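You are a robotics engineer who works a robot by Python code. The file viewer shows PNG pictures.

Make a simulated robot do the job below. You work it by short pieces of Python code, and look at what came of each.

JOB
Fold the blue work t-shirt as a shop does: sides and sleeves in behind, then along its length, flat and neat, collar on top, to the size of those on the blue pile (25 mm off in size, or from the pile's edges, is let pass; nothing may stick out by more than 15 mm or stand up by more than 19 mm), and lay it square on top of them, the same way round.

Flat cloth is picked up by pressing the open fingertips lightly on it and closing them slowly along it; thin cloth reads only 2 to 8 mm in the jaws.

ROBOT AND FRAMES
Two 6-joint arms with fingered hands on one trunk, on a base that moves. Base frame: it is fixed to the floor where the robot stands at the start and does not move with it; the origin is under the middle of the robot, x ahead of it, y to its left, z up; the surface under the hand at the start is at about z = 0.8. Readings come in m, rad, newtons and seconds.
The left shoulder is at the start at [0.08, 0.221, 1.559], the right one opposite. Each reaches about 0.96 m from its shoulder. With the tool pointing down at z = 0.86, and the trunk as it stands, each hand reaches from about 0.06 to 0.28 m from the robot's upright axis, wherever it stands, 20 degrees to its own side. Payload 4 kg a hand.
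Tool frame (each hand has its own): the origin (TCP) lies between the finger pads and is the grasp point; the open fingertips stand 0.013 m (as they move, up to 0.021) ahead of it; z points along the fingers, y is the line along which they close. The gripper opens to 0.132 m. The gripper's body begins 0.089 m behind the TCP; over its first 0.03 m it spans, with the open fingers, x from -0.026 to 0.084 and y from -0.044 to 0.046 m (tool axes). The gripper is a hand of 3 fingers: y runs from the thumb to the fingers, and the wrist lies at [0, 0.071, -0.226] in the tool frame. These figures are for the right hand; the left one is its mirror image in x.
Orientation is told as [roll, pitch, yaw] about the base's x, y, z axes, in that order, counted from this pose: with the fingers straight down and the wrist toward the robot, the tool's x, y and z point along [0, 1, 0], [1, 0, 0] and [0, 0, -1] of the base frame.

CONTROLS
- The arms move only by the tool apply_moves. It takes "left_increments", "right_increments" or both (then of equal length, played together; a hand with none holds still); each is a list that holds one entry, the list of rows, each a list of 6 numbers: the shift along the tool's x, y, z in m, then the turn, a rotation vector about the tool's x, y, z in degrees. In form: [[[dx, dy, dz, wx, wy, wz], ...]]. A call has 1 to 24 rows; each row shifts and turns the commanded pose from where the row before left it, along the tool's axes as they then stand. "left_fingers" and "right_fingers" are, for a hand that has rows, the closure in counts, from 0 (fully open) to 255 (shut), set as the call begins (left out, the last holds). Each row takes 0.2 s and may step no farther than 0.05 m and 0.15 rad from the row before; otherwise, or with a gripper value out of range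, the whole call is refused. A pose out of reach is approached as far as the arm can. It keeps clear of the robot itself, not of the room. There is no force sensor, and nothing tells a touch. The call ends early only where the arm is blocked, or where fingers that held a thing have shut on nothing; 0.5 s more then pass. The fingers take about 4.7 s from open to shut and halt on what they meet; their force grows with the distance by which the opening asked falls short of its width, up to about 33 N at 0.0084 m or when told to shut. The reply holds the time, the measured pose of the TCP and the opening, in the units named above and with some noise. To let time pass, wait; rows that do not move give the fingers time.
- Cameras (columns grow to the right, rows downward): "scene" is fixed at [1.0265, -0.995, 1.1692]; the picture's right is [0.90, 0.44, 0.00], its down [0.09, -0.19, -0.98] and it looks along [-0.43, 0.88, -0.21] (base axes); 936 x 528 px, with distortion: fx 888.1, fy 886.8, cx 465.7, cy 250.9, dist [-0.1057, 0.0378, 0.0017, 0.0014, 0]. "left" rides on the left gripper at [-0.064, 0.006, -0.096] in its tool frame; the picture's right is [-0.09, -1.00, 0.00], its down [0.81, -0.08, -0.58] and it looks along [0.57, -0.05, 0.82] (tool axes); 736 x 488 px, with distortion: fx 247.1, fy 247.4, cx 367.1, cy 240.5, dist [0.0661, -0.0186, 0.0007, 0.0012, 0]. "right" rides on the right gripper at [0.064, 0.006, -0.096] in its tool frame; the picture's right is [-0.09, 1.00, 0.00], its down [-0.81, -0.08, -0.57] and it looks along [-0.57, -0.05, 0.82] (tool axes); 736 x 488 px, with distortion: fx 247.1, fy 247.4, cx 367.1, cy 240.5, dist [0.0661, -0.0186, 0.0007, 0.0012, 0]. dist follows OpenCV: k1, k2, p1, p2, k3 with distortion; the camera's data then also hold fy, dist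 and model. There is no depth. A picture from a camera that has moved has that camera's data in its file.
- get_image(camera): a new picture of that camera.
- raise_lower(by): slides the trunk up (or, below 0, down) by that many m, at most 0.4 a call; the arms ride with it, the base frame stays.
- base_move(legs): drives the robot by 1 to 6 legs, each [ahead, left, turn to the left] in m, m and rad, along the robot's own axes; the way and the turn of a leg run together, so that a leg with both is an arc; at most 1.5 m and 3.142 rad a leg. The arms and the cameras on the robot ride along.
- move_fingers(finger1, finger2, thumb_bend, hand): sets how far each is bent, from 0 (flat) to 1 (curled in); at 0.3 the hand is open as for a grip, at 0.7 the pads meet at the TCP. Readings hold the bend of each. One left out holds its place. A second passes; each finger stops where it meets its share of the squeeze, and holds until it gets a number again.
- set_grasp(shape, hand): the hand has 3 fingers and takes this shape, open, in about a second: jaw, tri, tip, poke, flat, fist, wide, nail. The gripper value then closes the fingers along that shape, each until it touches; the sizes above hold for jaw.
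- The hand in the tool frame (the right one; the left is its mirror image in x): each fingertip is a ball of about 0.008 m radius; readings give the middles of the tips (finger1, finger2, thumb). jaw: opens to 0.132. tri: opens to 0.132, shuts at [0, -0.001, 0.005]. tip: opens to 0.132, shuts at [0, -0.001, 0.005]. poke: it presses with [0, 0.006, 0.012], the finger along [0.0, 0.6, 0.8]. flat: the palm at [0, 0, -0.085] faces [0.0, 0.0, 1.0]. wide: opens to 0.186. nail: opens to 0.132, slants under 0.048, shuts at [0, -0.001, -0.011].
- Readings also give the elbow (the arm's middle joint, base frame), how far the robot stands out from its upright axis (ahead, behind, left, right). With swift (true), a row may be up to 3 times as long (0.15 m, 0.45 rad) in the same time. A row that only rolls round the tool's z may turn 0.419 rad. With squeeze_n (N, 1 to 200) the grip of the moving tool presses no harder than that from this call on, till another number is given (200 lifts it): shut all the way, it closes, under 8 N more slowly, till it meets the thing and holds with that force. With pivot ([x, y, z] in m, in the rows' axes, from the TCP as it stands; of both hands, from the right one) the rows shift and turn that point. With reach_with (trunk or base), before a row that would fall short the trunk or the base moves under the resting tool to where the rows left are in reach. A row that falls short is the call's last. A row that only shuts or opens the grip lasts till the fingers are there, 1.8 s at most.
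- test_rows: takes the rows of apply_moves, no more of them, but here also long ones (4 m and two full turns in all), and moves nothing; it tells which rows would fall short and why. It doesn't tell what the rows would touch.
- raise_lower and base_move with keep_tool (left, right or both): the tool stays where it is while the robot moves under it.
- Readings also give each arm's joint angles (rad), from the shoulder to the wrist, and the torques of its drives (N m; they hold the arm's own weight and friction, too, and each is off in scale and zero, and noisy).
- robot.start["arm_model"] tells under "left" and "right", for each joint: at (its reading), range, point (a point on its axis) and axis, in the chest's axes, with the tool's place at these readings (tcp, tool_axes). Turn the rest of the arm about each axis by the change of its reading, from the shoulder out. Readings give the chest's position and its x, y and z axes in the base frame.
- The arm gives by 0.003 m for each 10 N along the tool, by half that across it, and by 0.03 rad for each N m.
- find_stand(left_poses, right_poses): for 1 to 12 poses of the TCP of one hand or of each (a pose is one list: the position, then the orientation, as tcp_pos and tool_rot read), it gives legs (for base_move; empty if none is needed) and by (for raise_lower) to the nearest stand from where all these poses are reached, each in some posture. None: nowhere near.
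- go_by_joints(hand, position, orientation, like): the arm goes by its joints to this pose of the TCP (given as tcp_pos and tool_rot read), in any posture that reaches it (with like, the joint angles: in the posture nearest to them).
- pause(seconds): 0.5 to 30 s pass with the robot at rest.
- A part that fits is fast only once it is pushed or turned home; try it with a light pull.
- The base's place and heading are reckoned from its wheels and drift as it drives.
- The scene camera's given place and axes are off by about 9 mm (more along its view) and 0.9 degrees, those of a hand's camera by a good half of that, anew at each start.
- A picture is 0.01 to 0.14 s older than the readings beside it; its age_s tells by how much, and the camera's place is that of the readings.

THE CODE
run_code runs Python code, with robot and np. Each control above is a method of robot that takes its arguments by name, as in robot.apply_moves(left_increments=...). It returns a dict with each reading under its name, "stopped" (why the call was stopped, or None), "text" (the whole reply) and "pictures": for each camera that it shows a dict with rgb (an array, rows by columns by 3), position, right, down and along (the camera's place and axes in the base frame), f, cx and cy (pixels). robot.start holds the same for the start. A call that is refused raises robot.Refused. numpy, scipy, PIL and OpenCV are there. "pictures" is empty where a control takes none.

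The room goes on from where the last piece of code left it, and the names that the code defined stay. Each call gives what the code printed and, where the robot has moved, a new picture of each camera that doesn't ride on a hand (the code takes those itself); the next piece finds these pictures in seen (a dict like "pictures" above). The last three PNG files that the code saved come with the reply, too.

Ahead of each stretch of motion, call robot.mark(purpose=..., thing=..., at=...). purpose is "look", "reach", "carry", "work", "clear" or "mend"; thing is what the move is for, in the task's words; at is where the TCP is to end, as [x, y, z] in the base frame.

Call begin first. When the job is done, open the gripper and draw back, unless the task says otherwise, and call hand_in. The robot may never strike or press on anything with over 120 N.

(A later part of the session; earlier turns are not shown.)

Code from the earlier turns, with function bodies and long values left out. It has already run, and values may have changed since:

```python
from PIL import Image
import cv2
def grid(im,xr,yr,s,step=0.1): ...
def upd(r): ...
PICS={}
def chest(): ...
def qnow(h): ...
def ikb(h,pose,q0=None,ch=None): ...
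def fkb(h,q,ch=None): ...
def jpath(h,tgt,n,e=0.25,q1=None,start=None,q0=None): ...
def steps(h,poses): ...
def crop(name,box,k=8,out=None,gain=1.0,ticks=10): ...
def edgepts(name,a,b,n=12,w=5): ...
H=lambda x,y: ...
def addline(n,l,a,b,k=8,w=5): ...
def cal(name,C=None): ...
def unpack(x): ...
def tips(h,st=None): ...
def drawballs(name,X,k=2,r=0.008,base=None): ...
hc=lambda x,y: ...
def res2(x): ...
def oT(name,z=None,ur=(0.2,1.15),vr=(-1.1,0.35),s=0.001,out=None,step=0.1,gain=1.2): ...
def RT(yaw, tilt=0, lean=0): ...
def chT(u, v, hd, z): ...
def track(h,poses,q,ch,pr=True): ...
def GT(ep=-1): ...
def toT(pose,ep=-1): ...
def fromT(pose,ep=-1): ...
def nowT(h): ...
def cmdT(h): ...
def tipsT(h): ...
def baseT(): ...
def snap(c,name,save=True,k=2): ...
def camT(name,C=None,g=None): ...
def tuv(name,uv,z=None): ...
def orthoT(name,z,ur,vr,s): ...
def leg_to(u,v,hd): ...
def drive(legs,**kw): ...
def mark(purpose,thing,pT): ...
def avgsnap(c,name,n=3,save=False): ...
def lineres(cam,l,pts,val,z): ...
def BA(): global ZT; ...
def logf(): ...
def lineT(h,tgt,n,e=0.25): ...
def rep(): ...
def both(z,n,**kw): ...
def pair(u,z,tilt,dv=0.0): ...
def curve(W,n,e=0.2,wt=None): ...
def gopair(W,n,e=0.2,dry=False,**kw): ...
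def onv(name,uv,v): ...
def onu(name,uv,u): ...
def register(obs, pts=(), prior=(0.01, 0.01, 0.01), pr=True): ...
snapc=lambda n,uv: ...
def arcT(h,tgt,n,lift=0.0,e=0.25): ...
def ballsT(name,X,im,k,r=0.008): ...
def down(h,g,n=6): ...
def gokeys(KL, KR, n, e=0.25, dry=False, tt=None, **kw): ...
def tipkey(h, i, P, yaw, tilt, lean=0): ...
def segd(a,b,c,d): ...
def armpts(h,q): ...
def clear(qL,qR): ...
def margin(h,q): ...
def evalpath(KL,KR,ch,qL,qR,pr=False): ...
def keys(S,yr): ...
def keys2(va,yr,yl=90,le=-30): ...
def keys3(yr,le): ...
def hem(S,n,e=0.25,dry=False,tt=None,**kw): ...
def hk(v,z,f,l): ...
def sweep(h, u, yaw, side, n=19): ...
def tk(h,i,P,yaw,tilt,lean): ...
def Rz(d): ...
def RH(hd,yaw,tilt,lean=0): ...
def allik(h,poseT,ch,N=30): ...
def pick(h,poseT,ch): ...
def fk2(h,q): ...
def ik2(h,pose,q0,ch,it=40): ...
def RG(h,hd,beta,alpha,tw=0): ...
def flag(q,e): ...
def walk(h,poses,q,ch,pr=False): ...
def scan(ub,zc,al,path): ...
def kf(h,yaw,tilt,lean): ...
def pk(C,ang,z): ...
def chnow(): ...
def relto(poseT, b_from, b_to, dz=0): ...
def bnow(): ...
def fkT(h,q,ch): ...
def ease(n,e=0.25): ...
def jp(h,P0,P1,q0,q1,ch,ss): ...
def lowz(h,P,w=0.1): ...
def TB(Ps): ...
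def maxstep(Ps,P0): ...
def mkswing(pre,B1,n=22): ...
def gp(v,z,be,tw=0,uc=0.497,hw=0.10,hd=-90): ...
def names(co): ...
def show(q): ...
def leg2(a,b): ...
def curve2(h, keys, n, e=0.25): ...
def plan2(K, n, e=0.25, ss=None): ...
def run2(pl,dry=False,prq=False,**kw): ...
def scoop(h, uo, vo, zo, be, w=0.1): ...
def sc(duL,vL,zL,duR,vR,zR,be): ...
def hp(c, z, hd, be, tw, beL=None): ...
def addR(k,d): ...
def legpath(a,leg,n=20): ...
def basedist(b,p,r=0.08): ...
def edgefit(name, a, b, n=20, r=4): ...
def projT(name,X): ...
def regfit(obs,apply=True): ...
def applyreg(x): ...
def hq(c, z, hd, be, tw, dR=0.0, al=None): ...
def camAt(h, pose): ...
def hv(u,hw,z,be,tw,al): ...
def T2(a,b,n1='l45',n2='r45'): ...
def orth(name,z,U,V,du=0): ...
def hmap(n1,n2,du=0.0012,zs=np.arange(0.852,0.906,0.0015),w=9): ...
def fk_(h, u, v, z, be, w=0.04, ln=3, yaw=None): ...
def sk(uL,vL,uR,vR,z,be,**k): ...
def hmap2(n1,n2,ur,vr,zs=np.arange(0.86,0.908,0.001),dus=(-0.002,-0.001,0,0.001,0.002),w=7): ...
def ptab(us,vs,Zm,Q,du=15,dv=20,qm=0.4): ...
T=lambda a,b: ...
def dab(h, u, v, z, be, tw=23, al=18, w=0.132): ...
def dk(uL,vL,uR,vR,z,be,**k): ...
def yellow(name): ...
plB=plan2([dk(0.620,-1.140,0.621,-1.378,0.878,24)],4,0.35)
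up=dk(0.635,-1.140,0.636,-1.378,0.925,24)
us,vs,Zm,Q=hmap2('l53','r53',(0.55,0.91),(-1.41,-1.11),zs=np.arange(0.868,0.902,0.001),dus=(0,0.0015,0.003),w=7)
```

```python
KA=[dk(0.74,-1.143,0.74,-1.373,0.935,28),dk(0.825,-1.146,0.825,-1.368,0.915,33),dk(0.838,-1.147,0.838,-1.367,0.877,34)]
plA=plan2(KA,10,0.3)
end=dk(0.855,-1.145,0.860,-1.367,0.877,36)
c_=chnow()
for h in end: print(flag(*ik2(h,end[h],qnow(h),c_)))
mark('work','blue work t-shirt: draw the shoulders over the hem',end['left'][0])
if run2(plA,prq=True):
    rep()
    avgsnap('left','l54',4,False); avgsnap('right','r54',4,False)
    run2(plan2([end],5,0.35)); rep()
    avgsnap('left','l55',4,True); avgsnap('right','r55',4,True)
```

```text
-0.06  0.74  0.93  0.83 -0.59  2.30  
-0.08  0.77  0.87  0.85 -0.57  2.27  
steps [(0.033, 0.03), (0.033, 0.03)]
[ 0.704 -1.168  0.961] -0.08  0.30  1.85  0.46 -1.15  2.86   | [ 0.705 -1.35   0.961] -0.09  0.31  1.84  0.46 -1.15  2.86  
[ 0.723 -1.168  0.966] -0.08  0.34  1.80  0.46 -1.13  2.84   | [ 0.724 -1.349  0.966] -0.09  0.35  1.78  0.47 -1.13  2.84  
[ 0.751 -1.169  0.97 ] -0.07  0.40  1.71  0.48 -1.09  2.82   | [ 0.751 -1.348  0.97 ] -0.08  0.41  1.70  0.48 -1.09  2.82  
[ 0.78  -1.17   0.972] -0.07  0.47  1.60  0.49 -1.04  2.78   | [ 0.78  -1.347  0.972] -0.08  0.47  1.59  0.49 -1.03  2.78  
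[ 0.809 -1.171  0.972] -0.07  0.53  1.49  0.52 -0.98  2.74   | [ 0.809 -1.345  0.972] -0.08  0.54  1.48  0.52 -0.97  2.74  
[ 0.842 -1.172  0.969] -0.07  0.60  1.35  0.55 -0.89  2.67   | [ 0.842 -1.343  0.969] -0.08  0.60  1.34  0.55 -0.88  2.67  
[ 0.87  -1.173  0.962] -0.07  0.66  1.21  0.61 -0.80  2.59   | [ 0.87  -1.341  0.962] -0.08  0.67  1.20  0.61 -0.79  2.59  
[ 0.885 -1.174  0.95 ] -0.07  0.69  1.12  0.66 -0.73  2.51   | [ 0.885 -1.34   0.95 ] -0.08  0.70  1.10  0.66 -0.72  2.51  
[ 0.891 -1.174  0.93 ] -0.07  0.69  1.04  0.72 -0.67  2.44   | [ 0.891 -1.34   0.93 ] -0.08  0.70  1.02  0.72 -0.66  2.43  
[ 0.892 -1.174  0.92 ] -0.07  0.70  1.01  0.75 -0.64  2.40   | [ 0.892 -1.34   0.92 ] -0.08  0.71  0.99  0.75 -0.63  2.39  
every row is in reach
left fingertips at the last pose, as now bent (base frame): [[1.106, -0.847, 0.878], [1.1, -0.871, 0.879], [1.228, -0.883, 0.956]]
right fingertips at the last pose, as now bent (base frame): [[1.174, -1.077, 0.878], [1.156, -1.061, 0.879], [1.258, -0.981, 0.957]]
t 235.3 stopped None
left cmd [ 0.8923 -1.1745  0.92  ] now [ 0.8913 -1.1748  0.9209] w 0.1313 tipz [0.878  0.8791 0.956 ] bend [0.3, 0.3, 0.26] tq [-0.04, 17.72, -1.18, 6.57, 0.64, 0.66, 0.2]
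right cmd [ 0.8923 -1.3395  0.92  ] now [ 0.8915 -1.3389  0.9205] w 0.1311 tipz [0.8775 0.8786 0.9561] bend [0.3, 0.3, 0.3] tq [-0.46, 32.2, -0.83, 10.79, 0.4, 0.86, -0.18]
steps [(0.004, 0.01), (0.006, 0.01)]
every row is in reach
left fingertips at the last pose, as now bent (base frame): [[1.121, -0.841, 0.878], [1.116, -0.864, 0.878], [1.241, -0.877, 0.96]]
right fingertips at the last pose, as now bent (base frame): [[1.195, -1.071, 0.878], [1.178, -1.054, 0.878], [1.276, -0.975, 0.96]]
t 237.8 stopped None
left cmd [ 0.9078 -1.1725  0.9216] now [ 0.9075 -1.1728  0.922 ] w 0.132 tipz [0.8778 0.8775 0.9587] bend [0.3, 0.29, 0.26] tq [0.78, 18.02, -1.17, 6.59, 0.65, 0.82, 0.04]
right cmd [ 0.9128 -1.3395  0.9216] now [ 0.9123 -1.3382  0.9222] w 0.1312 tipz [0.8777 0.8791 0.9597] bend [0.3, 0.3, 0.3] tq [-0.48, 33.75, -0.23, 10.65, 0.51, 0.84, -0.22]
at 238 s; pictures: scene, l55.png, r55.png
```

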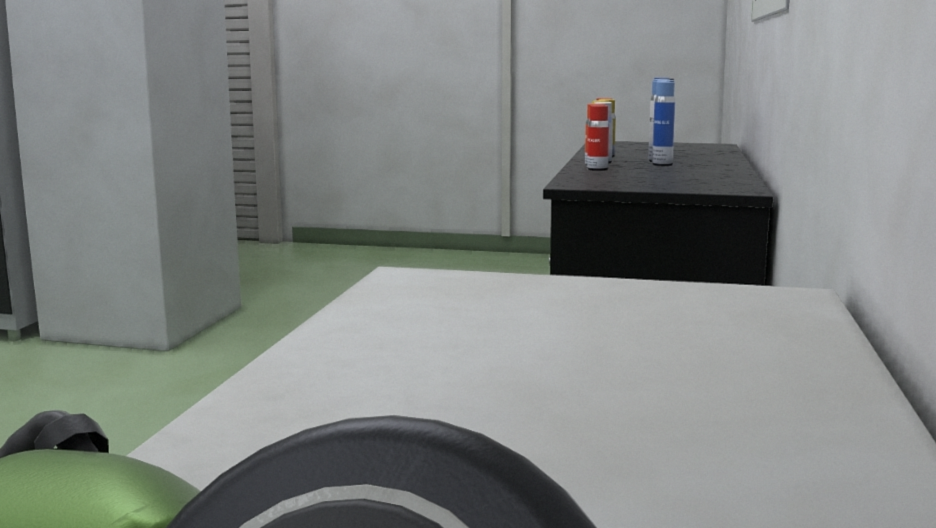

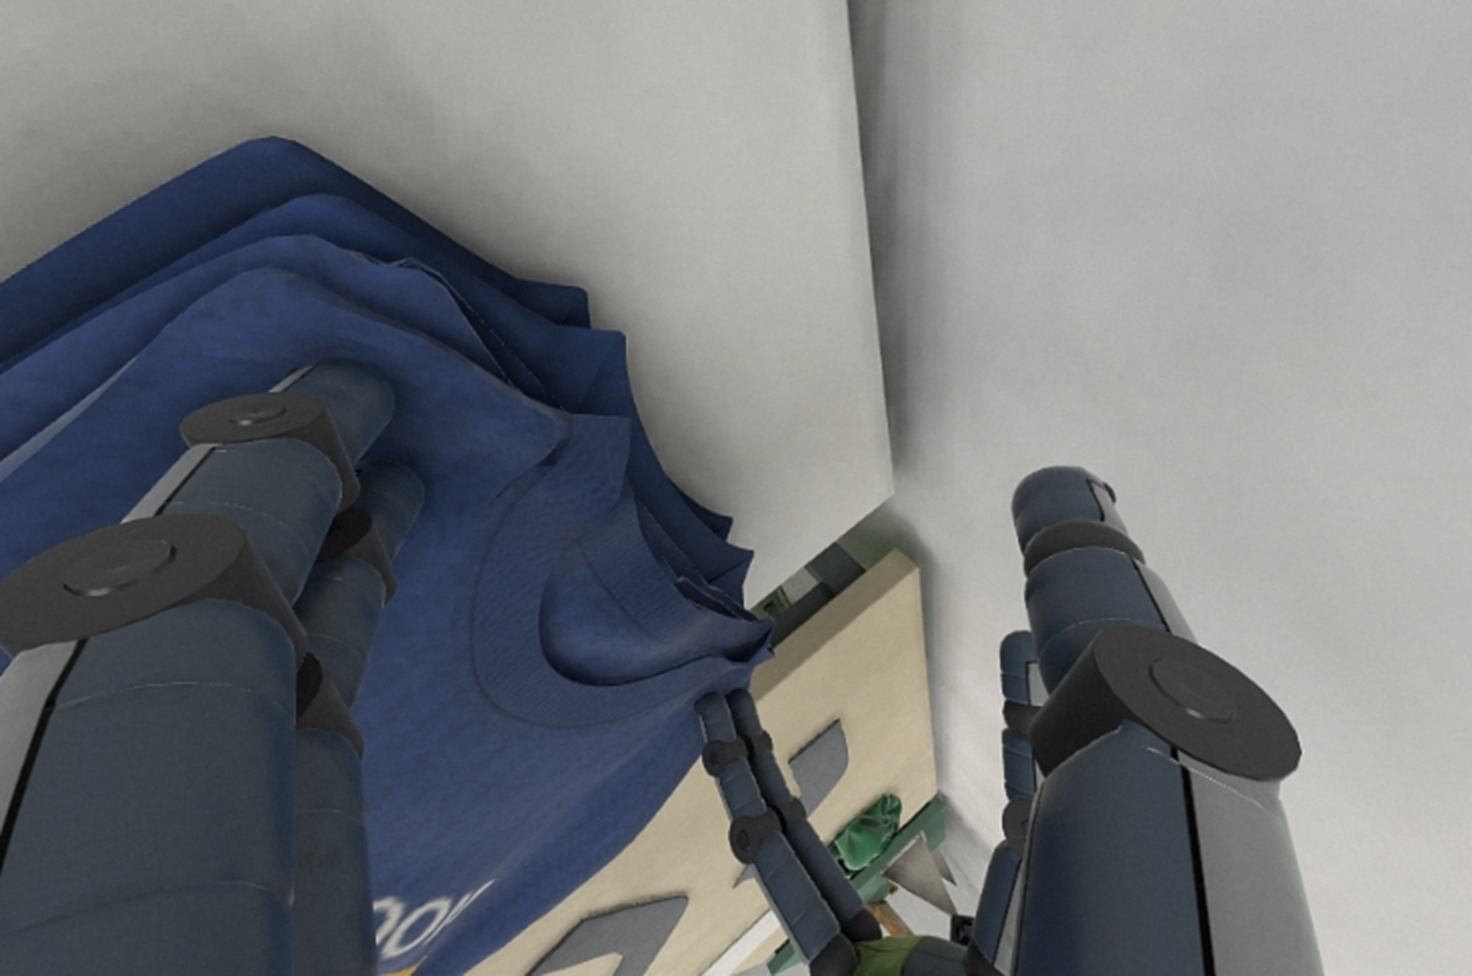

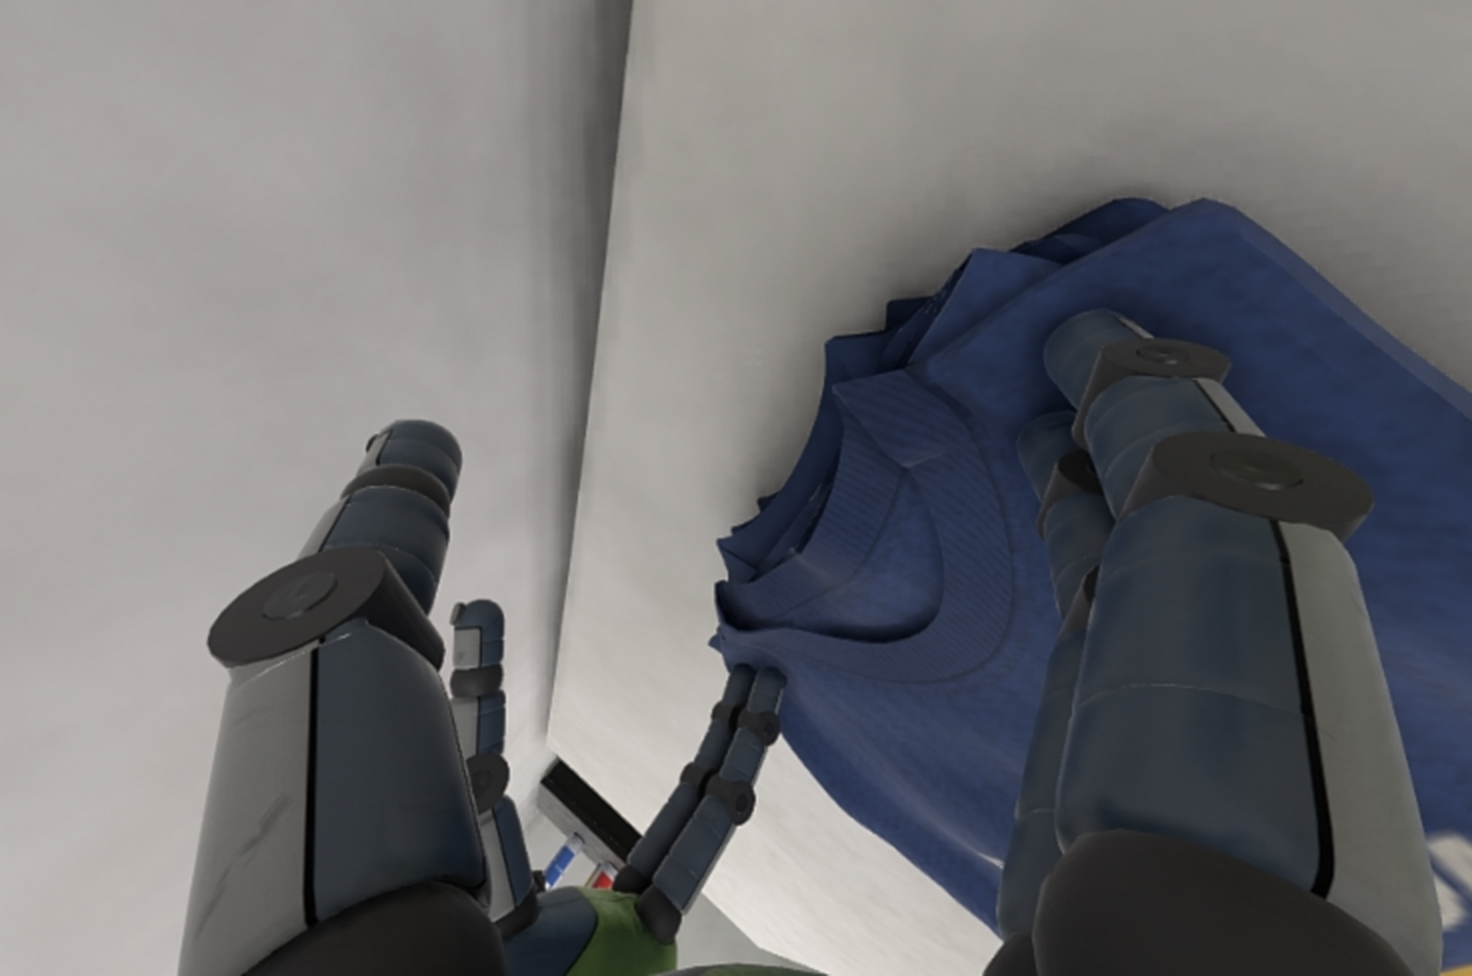

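```python
ims=[]
for pr in (('l54','l55'),('r54','r55')):
    row=[]
    for n in pr:
        im=np.clip(orthoT(n,0.875,(0.72,0.97),(-1.44,-1.06),0.0005)*1.5,0,255).astype(np.uint8)
        row.append(grid(im,(0.72,0.97),(-1.44,-1.06),0.0005,0.02))
    ims.append(np.hstack(row))
Image.fromarray(np.vstack(ims)).save('cmp.png')
for n in ('l55','r55'):
    im=Image.fromarray(np.clip(PICS[n]['rgb']*1.4,0,255).astype(np.uint8)); im.resize((im.width*2,im.height*2),Image.LANCZOS).save(n+'.png')
```

```text
at 238 s; pictures: cmp.png, l55.png, r55.png
```

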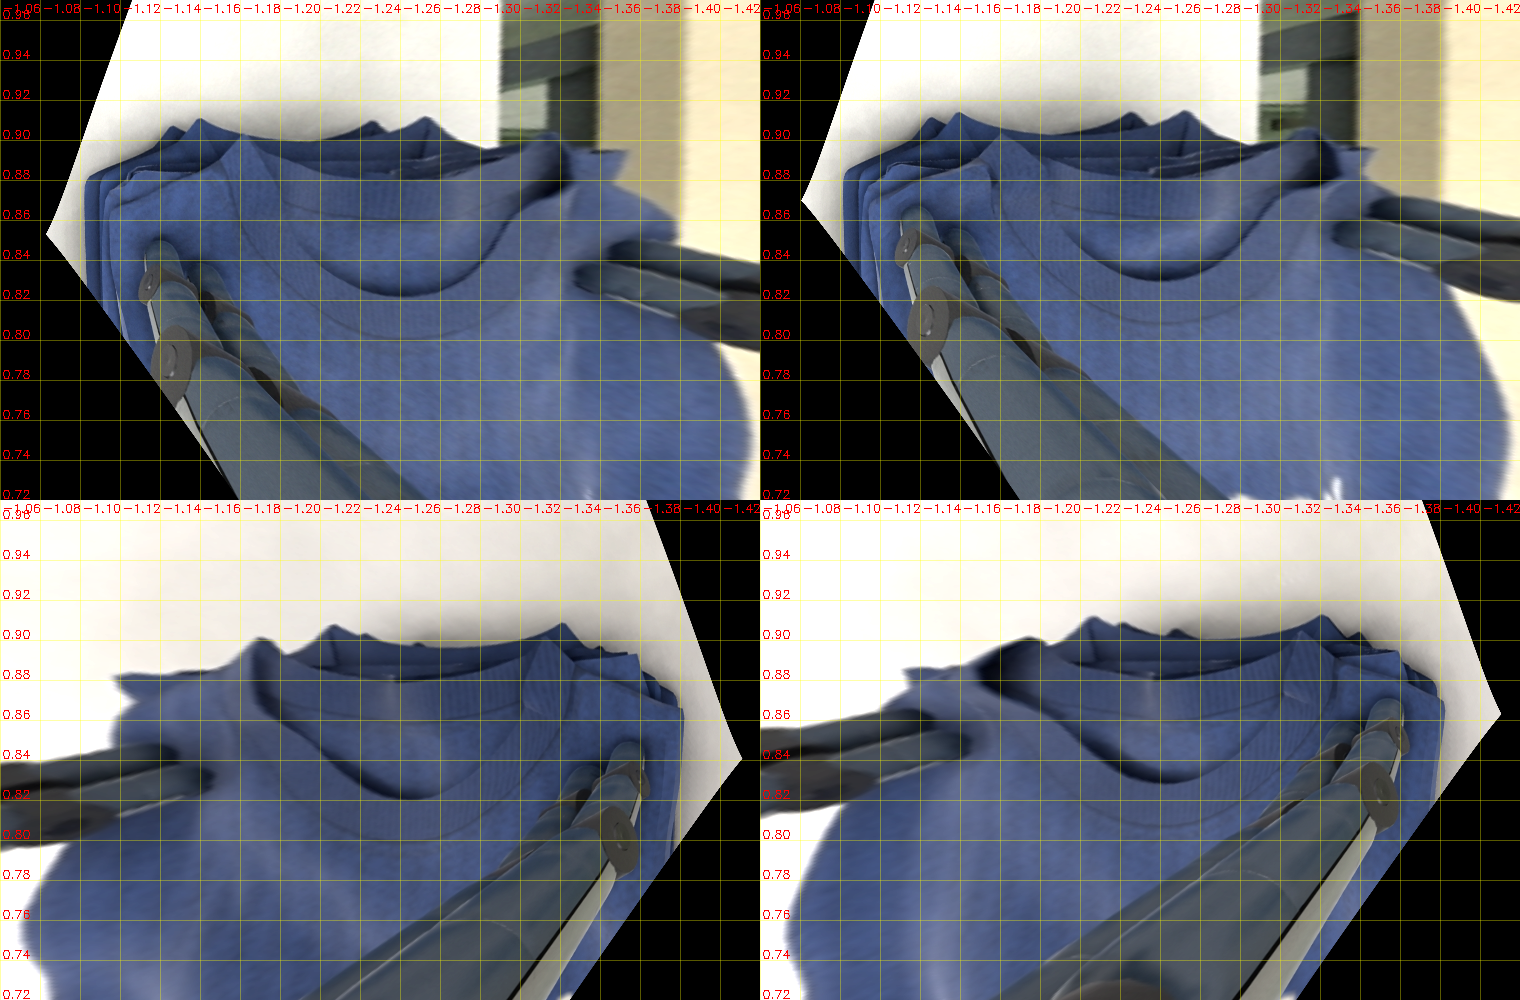

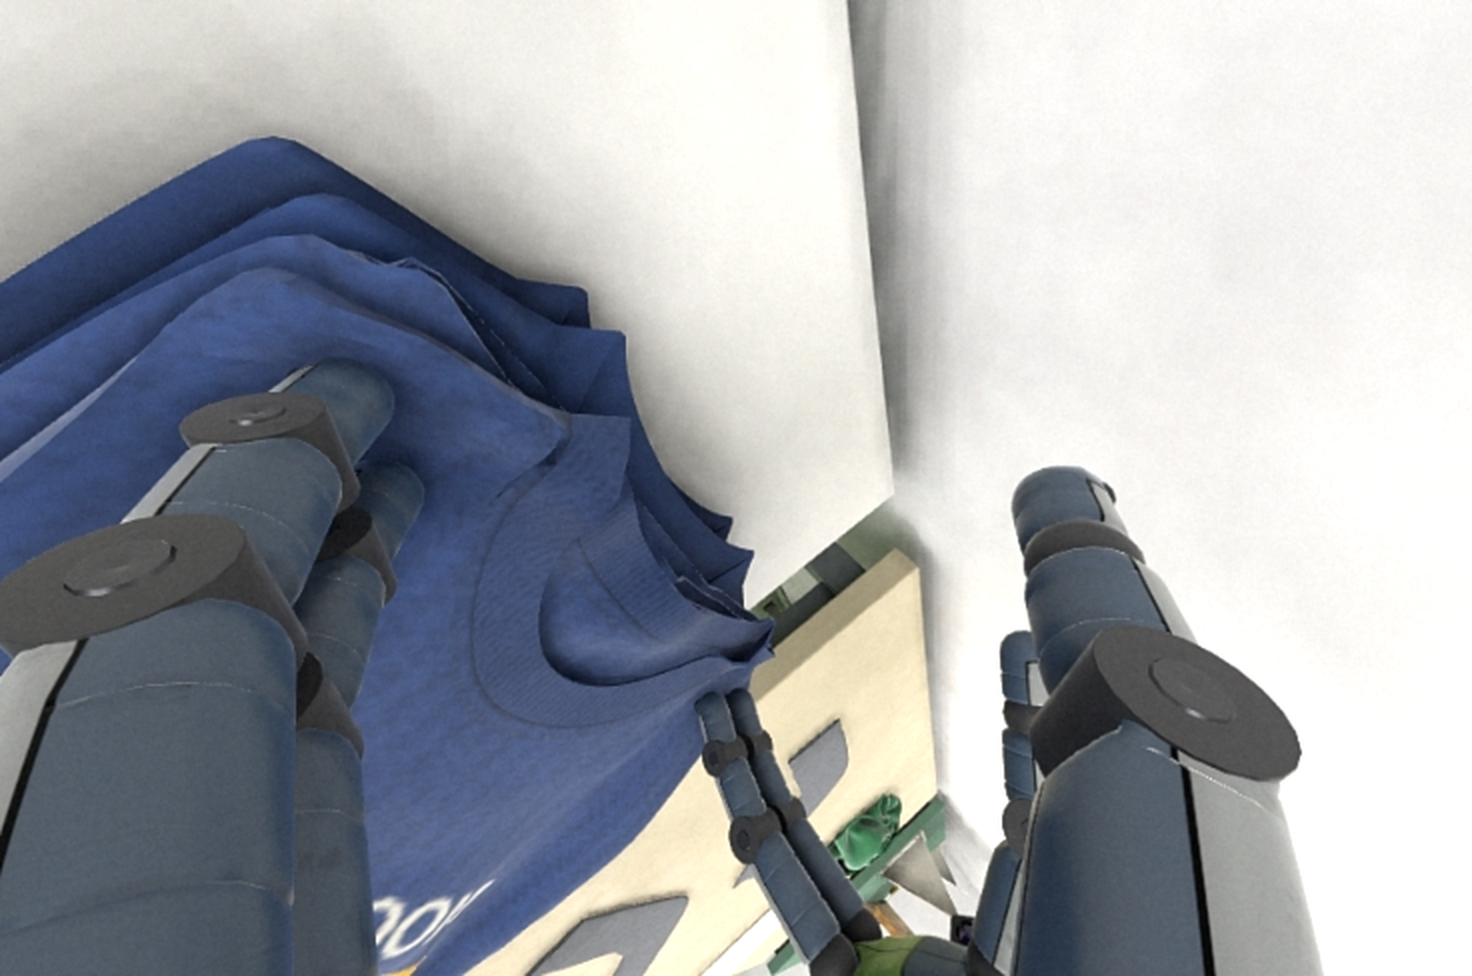

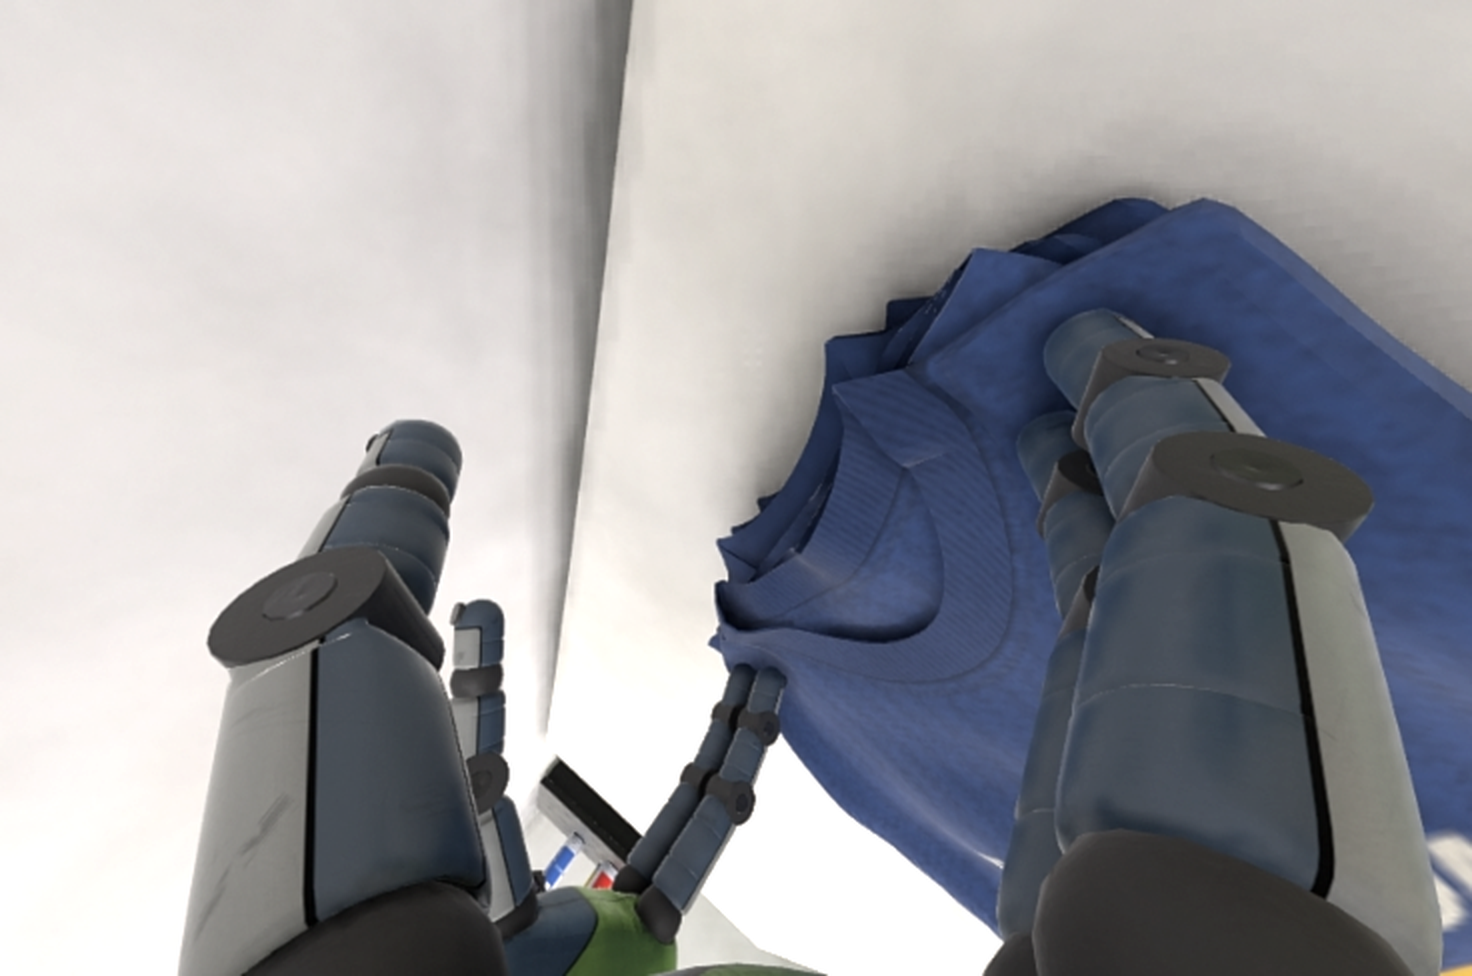

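```python
K=[dk(0.855,-1.145,0.860,-1.367,0.895,36),dk(0.85,-1.145,0.853,-1.368,0.925,35),dk(0.785,-1.142,0.785,-1.376,0.945,30)]
pl=plan2(K,8)
mark('reach','side bumps of the folded blue t-shirt',K[-1]['right'][0])
if run2(pl,dry=True,prq=True) is False:
    pass
```

```text
steps [(0.02, 0.023), (0.02, 0.023)]
[ 0.908 -1.172  0.929] -0.06  0.73  0.95  0.81 -0.60  2.33   | [ 0.913 -1.34   0.929] -0.08  0.77  0.89  0.83 -0.58  2.30  
[ 0.908 -1.172  0.945] -0.06  0.74  0.99  0.76 -0.64  2.39   | [ 0.913 -1.34   0.945] -0.08  0.77  0.94  0.78 -0.62  2.36  
[ 0.905 -1.172  0.965] -0.06  0.74  1.05  0.70 -0.69  2.46   | [ 0.909 -1.34   0.965] -0.08  0.76  1.01  0.71 -0.67  2.45  
[ 0.9   -1.172  0.973] -0.06  0.74  1.09  0.66 -0.73  2.51   | [ 0.902 -1.341  0.973] -0.08  0.75  1.06  0.67 -0.72  2.51  
[ 0.888 -1.172  0.979] -0.06  0.71  1.16  0.62 -0.79  2.57   | [ 0.889 -1.343  0.979] -0.08  0.73  1.13  0.62 -0.78  2.57  
[ 0.87  -1.171  0.983] -0.06  0.68  1.25  0.58 -0.85  2.63   | [ 0.871 -1.345  0.983] -0.08  0.69  1.23  0.58 -0.84  2.63  
[ 0.851 -1.17   0.984] -0.06  0.63  1.33  0.55 -0.90  2.68   | [ 0.851 -1.347  0.984] -0.07  0.64  1.32  0.56 -0.90  2.67  
[ 0.842 -1.169  0.984] -0.06  0.61  1.37  0.54 -0.93  2.70   | [ 0.842 -1.349  0.984] -0.07  0.62  1.36  0.55 -0.92  2.69  
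every row is in reach
left fingertips at the last pose, as now bent (base frame): [[1.053, -0.857, 0.945], [1.048, -0.881, 0.947], [1.18, -0.891, 1.016]]
right fingertips at the last pose, as now bent (base frame): [[1.125, -1.101, 0.945], [1.108, -1.084, 0.947], [1.214, -1.003, 1.016]]
at 238 s; pictures: scene
```

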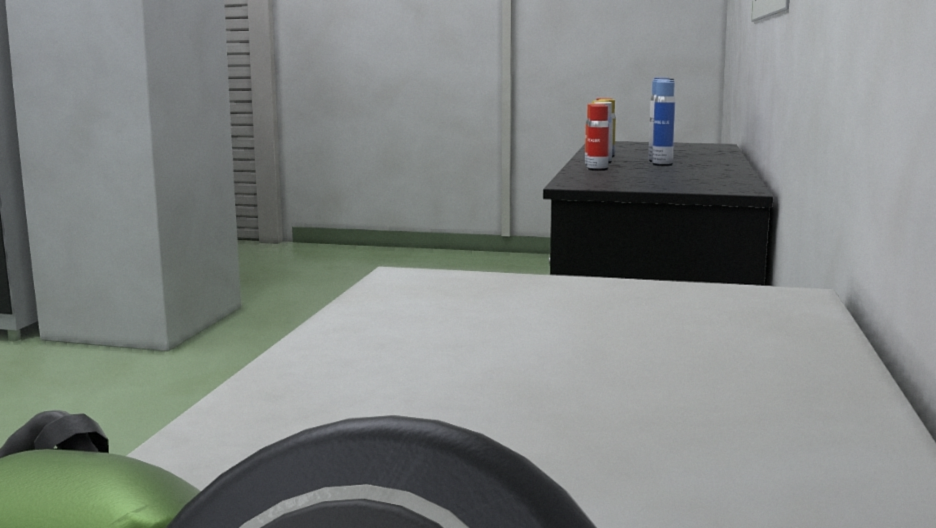

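```python
ok=run2(pl); print(ok); rep()
avgsnap('left','l56',3,True); avgsnap('right','r56',3,True)
```

```text
steps [(0.02, 0.023), (0.02, 0.023)]
every row is in reach
left fingertips at the last pose, as now bent (base frame): [[1.053, -0.857, 0.945], [1.048, -0.881, 0.947], [1.18, -0.891, 1.016]]
right fingertips at the last pose, as now bent (base frame): [[1.125, -1.101, 0.945], [1.108, -1.084, 0.947], [1.214, -1.003, 1.016]]
t 240.2 stopped None
True
left cmd [ 0.8421 -1.1695  0.9845] now [ 0.8415 -1.1697  0.9844] w 0.1316 tipz [0.9448 0.9465 1.0155] bend [0.29, 0.3, 0.26] tq [0.06, 16.46, -1.05, 7.11, 0.85, 0.76, 0.1]
right cmd [ 0.8421 -1.3485  0.9845] now [ 0.8417 -1.3482  0.9844] w 0.1314 tipz [0.9449 0.9469 1.0158] bend [0.3, 0.3, 0.3] tq [-0.76, 31.64, -1.06, 11.31, 0.37, 0.8, -0.07]
at 240 s; pictures: scene, l56.png, r56.png
```

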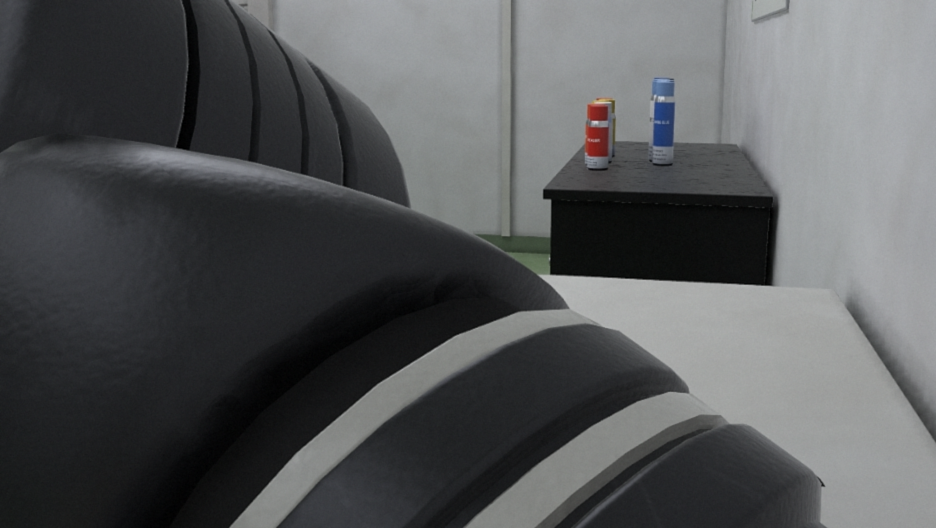

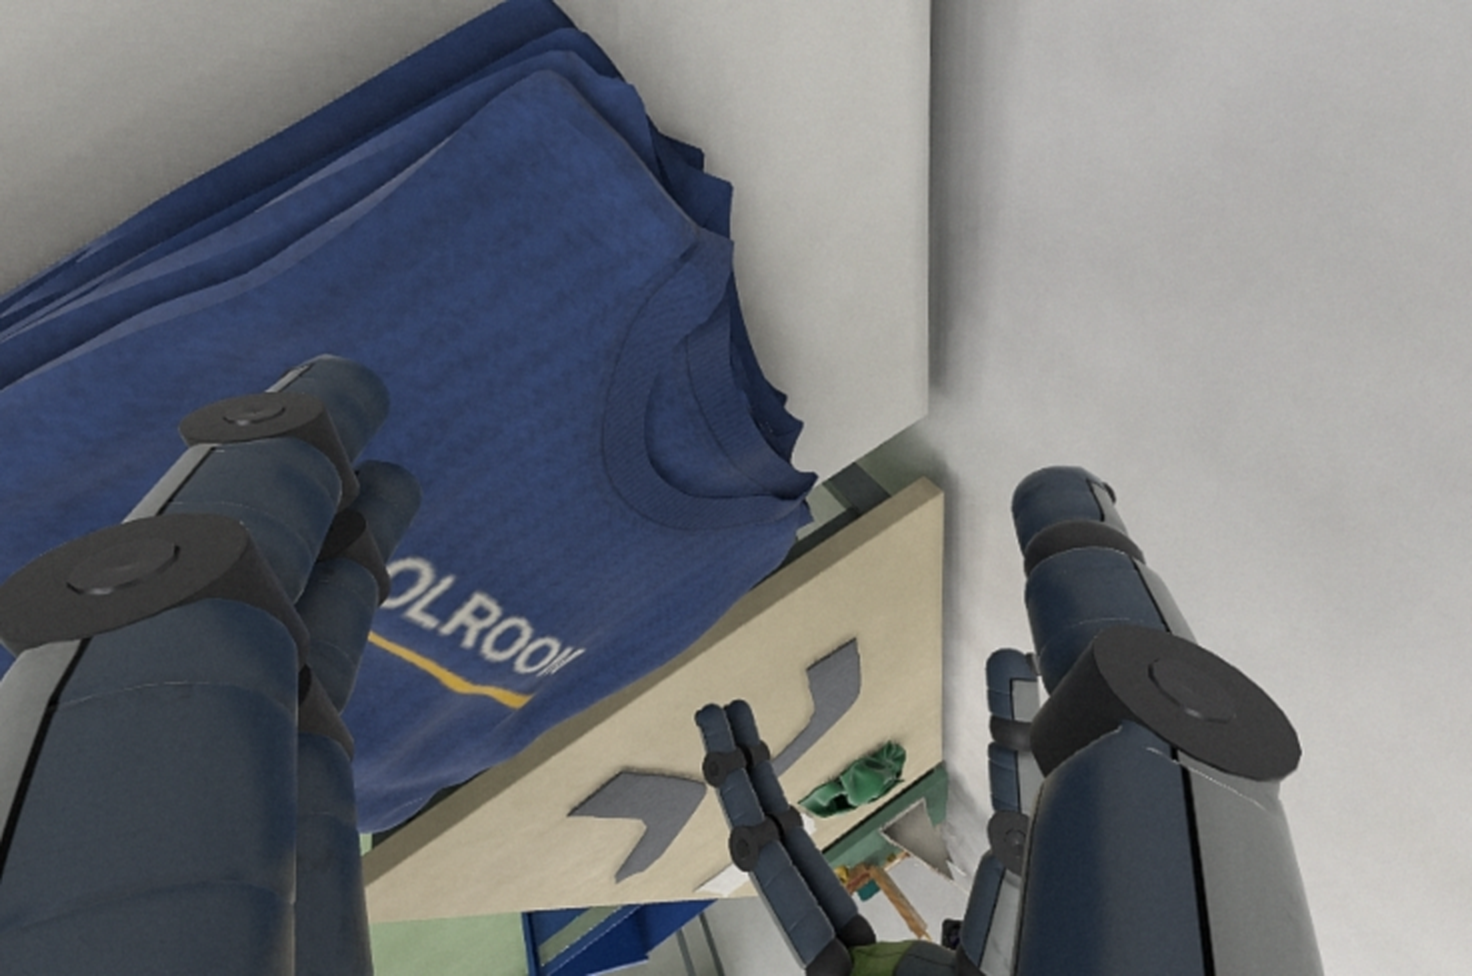

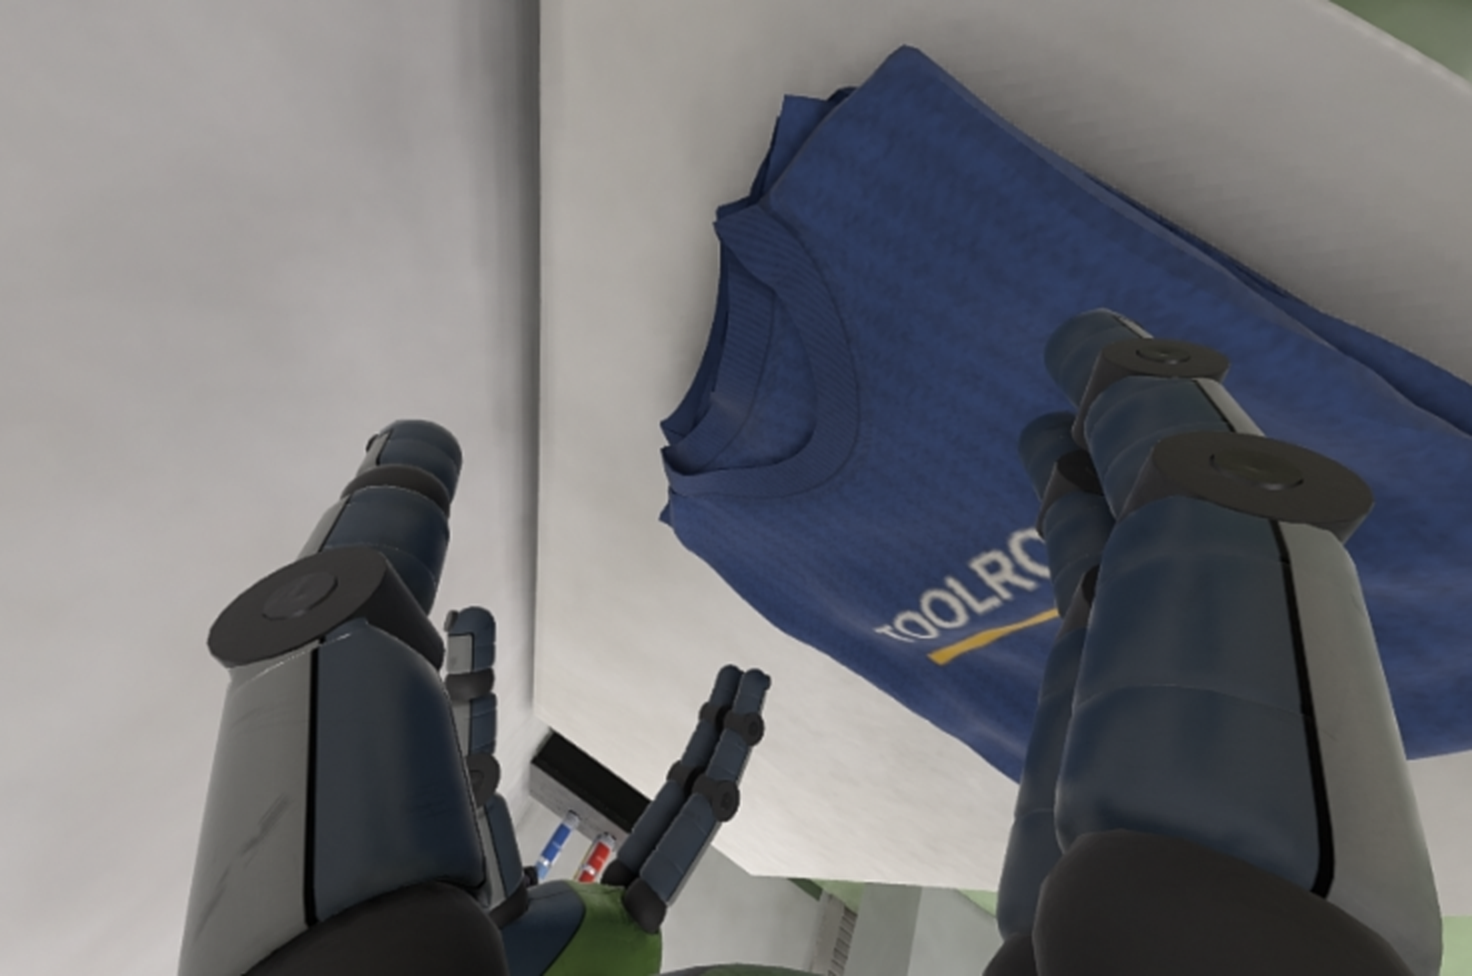

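```python
row=[]
for n in ('l56','r56'):
    im=np.clip(orthoT(n,0.88,(0.54,0.95),(-1.44,-1.06),0.0005)*1.7,0,255).astype(np.uint8)
    row.append(grid(im,(0.54,0.95),(-1.44,-1.06),0.0005,0.02))
Image.fromarray(np.hstack(row)).save('cmp.png')
us,vs,Zm,Q=hmap2('l56','r56',(0.66,0.91),(-1.40,-1.11))
ptab(us,vs,Zm,Q,15,15)
for n in ('l56','r56'): print(n,camT(n)['position'] if isinstance(camT(n),dict) else camT(n))
```

```text
score 0.5450202 du 0.002
       -1.11 -1.12 -1.14 -1.15 -1.17 -1.18 -1.20 -1.21 -1.23 -1.24 -1.26 -1.27 -1.29 -1.30 -1.32 -1.33 -1.35 -1.36 -1.38 -1.39
0.910      .     .     .     .     .     .     .    51    46     6    54     .     .    27    22    20    20    19    15    14
0.895      .     .     .     .     .     .     .    50     .     6    54    49    37    29     .    20    20    20     .    14
0.880      .     .     .    15     .     .     .    18    16    13     9    48    22    21    45     .     .    19     .     .
0.865      .     .     .     .     .     .     .     .    15    17    23    24    21     .     .     6    25     .     .     .
0.850      .     .     8    23    22    21     .    18    17    17    20    22    21    21     .    22    23    23    36    24
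0.835      .     .    18    24    24    23    21    18    17    17    19    21    21     .    23    23    24    25    51    46
0.820      .     .     .    25    24    24    23    21    20    18    19    21    23    24    24    24    25     .     .    24
0.805     15     .     .    25    24    24    24    22    21    21    21    22    23    24    24    24    26     .     .    42
0.790      6     .     .     .    25    25    24    23    23    23    22    22    23    24    23    23     .     .     .     .
0.775      8     .     .     .     .     .     .    24    24    24    25    25    25    24    24    23     .     .     .    32
0.760      6     .     .     .     .     .     .    25    24    24    25    26    26     .     .     .     .     .     .    32
0.745      6     .     .     .     .     .     .    32    30    29    29    42    43    44     .     .     .     .    54    41
0.730     46     .     .     .     .     .     .    33    31    29    30    16    31     .     .     .     .     .     .    41
0.715      .     .     .    15     .     .     .     .    46    34    34    35     .     .     .     .     .     .     .     .
0.700      .     .     .     .     .     .     .     .    49    34    35     .     .     .     .     .     .     .     .     .
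0.685      .     .     .     .     .     .     .     .     .    32    34     .     .     .     .     .     .     .     .     .
0.670      .     .     .     .     .     .     .     .     .     .     .     .     .     .     .     .     .     .     .     .
l56 [ 0.8357 -1.093   1.0541]
r56 [ 0.8275 -1.427   1.0625]
at 240 s; pictures: cmp.png
```

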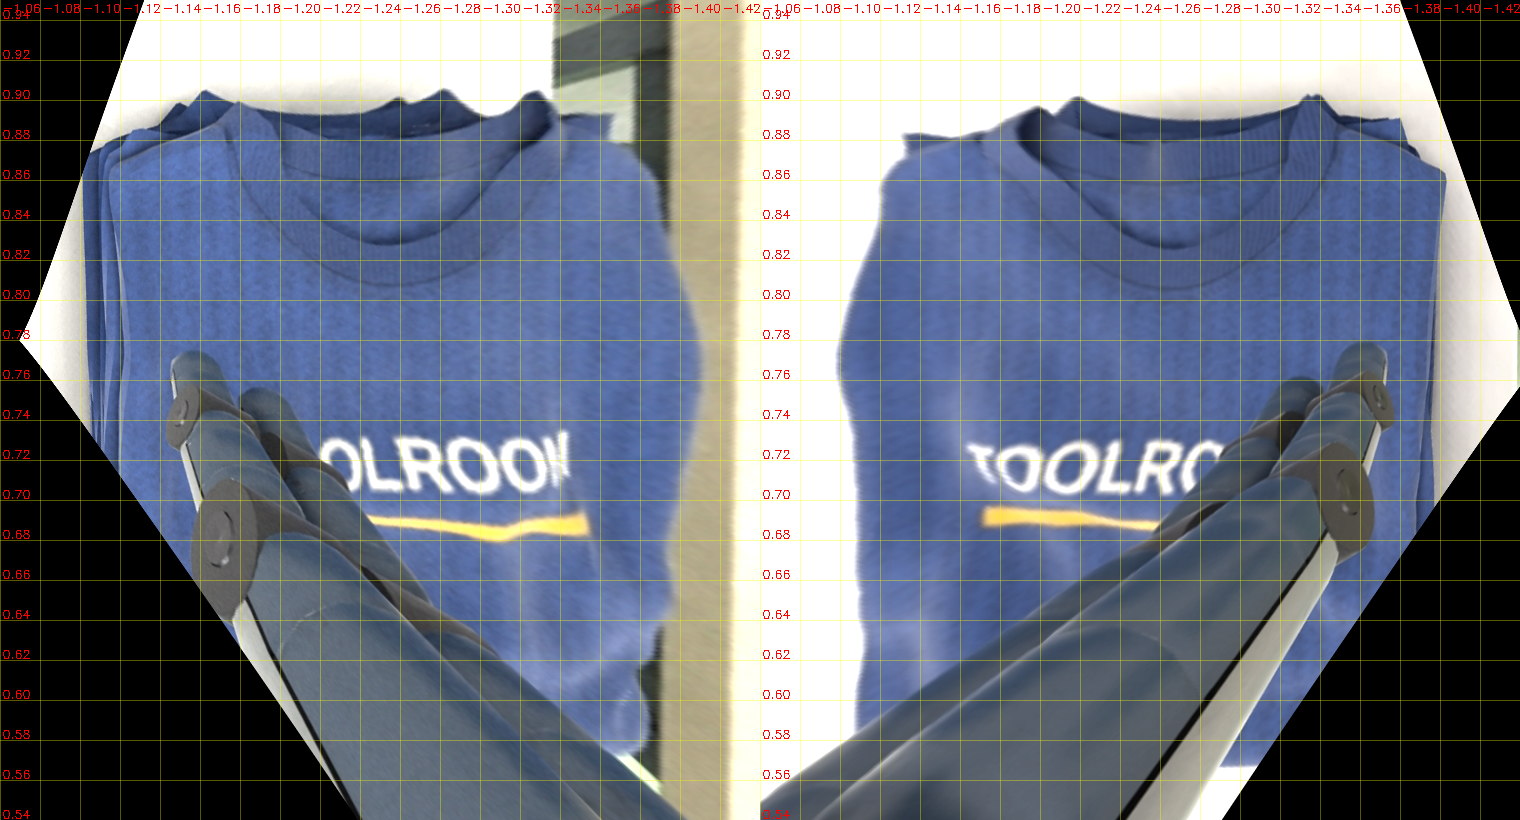

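```python
us,vs,Zm,Q=hmap2('l53','r53',(0.56,0.91),(-1.40,-1.11))
ptab(us,vs,Zm,Q,15,15)
row=[]
for n in ('l53','r53'):
    im=np.clip(orthoT(n,0.88,(0.54,0.95),(-1.44,-1.06),0.0005)*1.7,0,255).astype(np.uint8)
    row.append(grid(im,(0.54,0.95),(-1.44,-1.06),0.0005,0.02)); print(camT(n)['position'])
Image.fromarray(np.hstack(row)).save('cmp.png')
```

```text
score 0.5259603 du 0.002
       -1.11 -1.12 -1.14 -1.15 -1.17 -1.18 -1.20 -1.21 -1.23 -1.24 -1.26 -1.27 -1.29 -1.30 -1.32 -1.33 -1.35 -1.36 -1.38 -1.39
0.910      .     .     .     .     .     .    41    41    41    41    41    41     6    19     .     .     .     .     .     .
0.895      .     .     .     .     .     .    41    41    41    41    41    41     6    19    20     .     .     .     .     .
0.880      .     .     .     .     .     .     .    21    19     .    18    21     8    19    19     .     .     .     .     .
0.865      .     .     .     .     .     .     8    19    19     .    18    20     .     .     8     .     .     .     .     .
0.850      .     .     .     .     .     .     7     6     .     .    18    20     .     .     8     .     .     .     .     .
0.835      .     .     .     .     .     .     .    18    19    20    15     .     .    22     .     .     .    27     .     .
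0.820      .     .     .     .     .    24    25     .    19    20    20     .     .    24    24    25     .     .     .     .
0.805      .     .     .     .     .    25    25    25    23    22    21    22    24    24    24    25     .     .     .     .
0.790      .     .     .     .     .    25    25    25    25    24    23    23    24    24    24    24     .     .     .     .
0.775      .     .     .     .     .     .     .    25    24    25    25     .    25    25    24    24     7     .     .     .
0.760      7     .     .     .     .     .     .    25    24    25    26    27    27    40    35    24    24     .     .     .
0.745     10     .     .    32    32    31    11    23    30    12    41    32    33    35    34    16    25    51     .     .
0.730      .     .     .     .    33    30    37    23    22    48    48    32    33    35    34    16    25    25     .     .
0.715     31    30     .     .     .    24    25    26    11    11     .     .     .     .     .    22    26    25    41     .
0.700     30    30     .     .    26    24    25    26    11    11    37    32    38    38    37    31    26     .     .    29
0.685     30    30     .     .    26    26    30    34    25    12     8    24    32    47    38    31    29    29     .    26
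0.670     30     .     .     .    26    27    30    35    12    24    13    19    18    10    40    30    28     .     .    26
0.655     29    29    44     .     .     .    15     .    27     .     .     .     .    11     .     .     .     .     .    36
0.640     28     .     .     .     .     .    16    27    27    27     .     .     .     .     .     .     .     .     .    36
0.625     23     .     .     .     .     .     .    26     .     .     .     .     .     .     .    38     .     .     .    36
0.610     12     .     .     .     .     .     .     .     .    22    22     .     .     .     .     .     .     .     .    32
0.595     30    30     .    54     .     .     .    54    52    48     .     .     .     .     .     .     .     .     .    34
0.580      7     .     .     .     .     .     .     .    40    37    32    29    29     .     .     .     .    43    43     .
0.565      7     .    19     .     .     .     .     .    36    36    32    29    29     .     .     .     .    42    42    42
[ 0.697  -1.0911  1.0297]
[ 0.69   -1.4291  1.0379]
at 240 s; pictures: cmp.png
```

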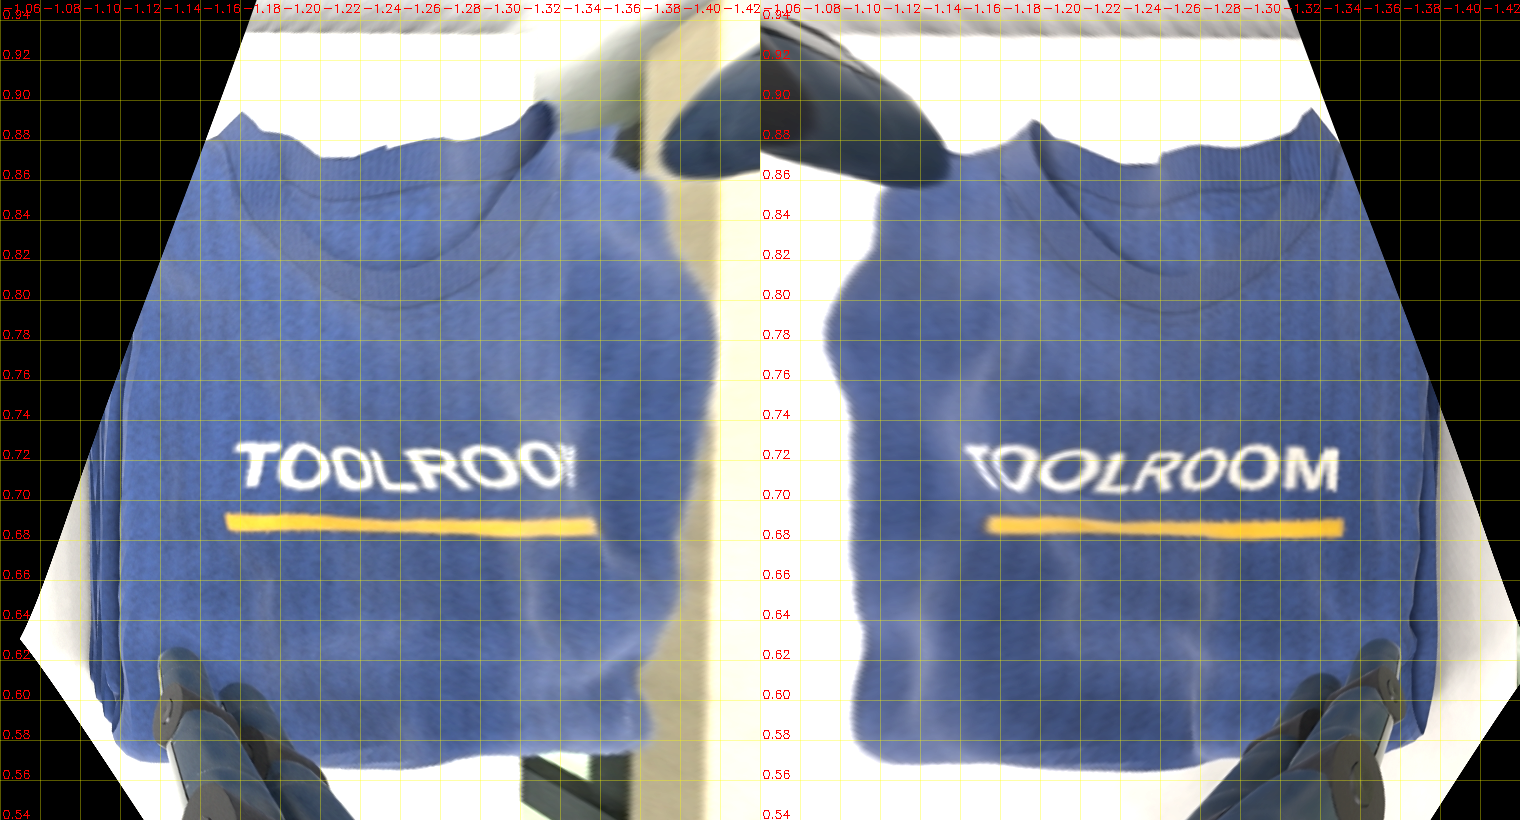

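```python
K=[dk(0.774,-1.141,0.772,-1.375,0.915,30),dk(0.772,-1.139,0.770,-1.375,0.895,30),dk(0.772,-1.137,0.770,-1.375,0.877,30)]
pl=plan2(K,6)
for h in pl: pl[h]=pl[h]+[pl[h][-1]]
mark('work','side edges of the folded blue t-shirt (pat flat)',K[-1]['right'][0])
ok=run2(pl); print(ok); rep()
avgsnap('left','l57',2,True); avgsnap('right','r57',2,True)
```

```text
steps [(0.015, 0.0), (0.015, 0.0)]
every row is in reach
left fingertips at the last pose, as now bent (base frame): [[1.038, -0.856, 0.877], [1.034, -0.879, 0.879], [1.166, -0.89, 0.948]]
right fingertips at the last pose, as now bent (base frame): [[1.11, -1.104, 0.877], [1.094, -1.087, 0.879], [1.2, -1.006, 0.948]]
t 241.8 stopped None
True
left cmd [ 0.8291 -1.1645  0.9165] now [ 0.8281 -1.165   0.9175] w 0.1316 tipz [0.878  0.8798 0.9484] bend [0.3, 0.3, 0.26] tq [-0.45, 14.98, -0.67, 6.38, 0.46, 0.75, 0.06]
right cmd [ 0.8271 -1.3475  0.9165] now [ 0.8261 -1.3465  0.9167] w 0.1314 tipz [0.8774 0.8794 0.9479] bend [0.3, 0.3, 0.3] tq [-1.25, 29.65, -1.38, 10.52, 0.29, 0.81, -0.08]
at 242 s; pictures: scene, l57.png, r57.png
```

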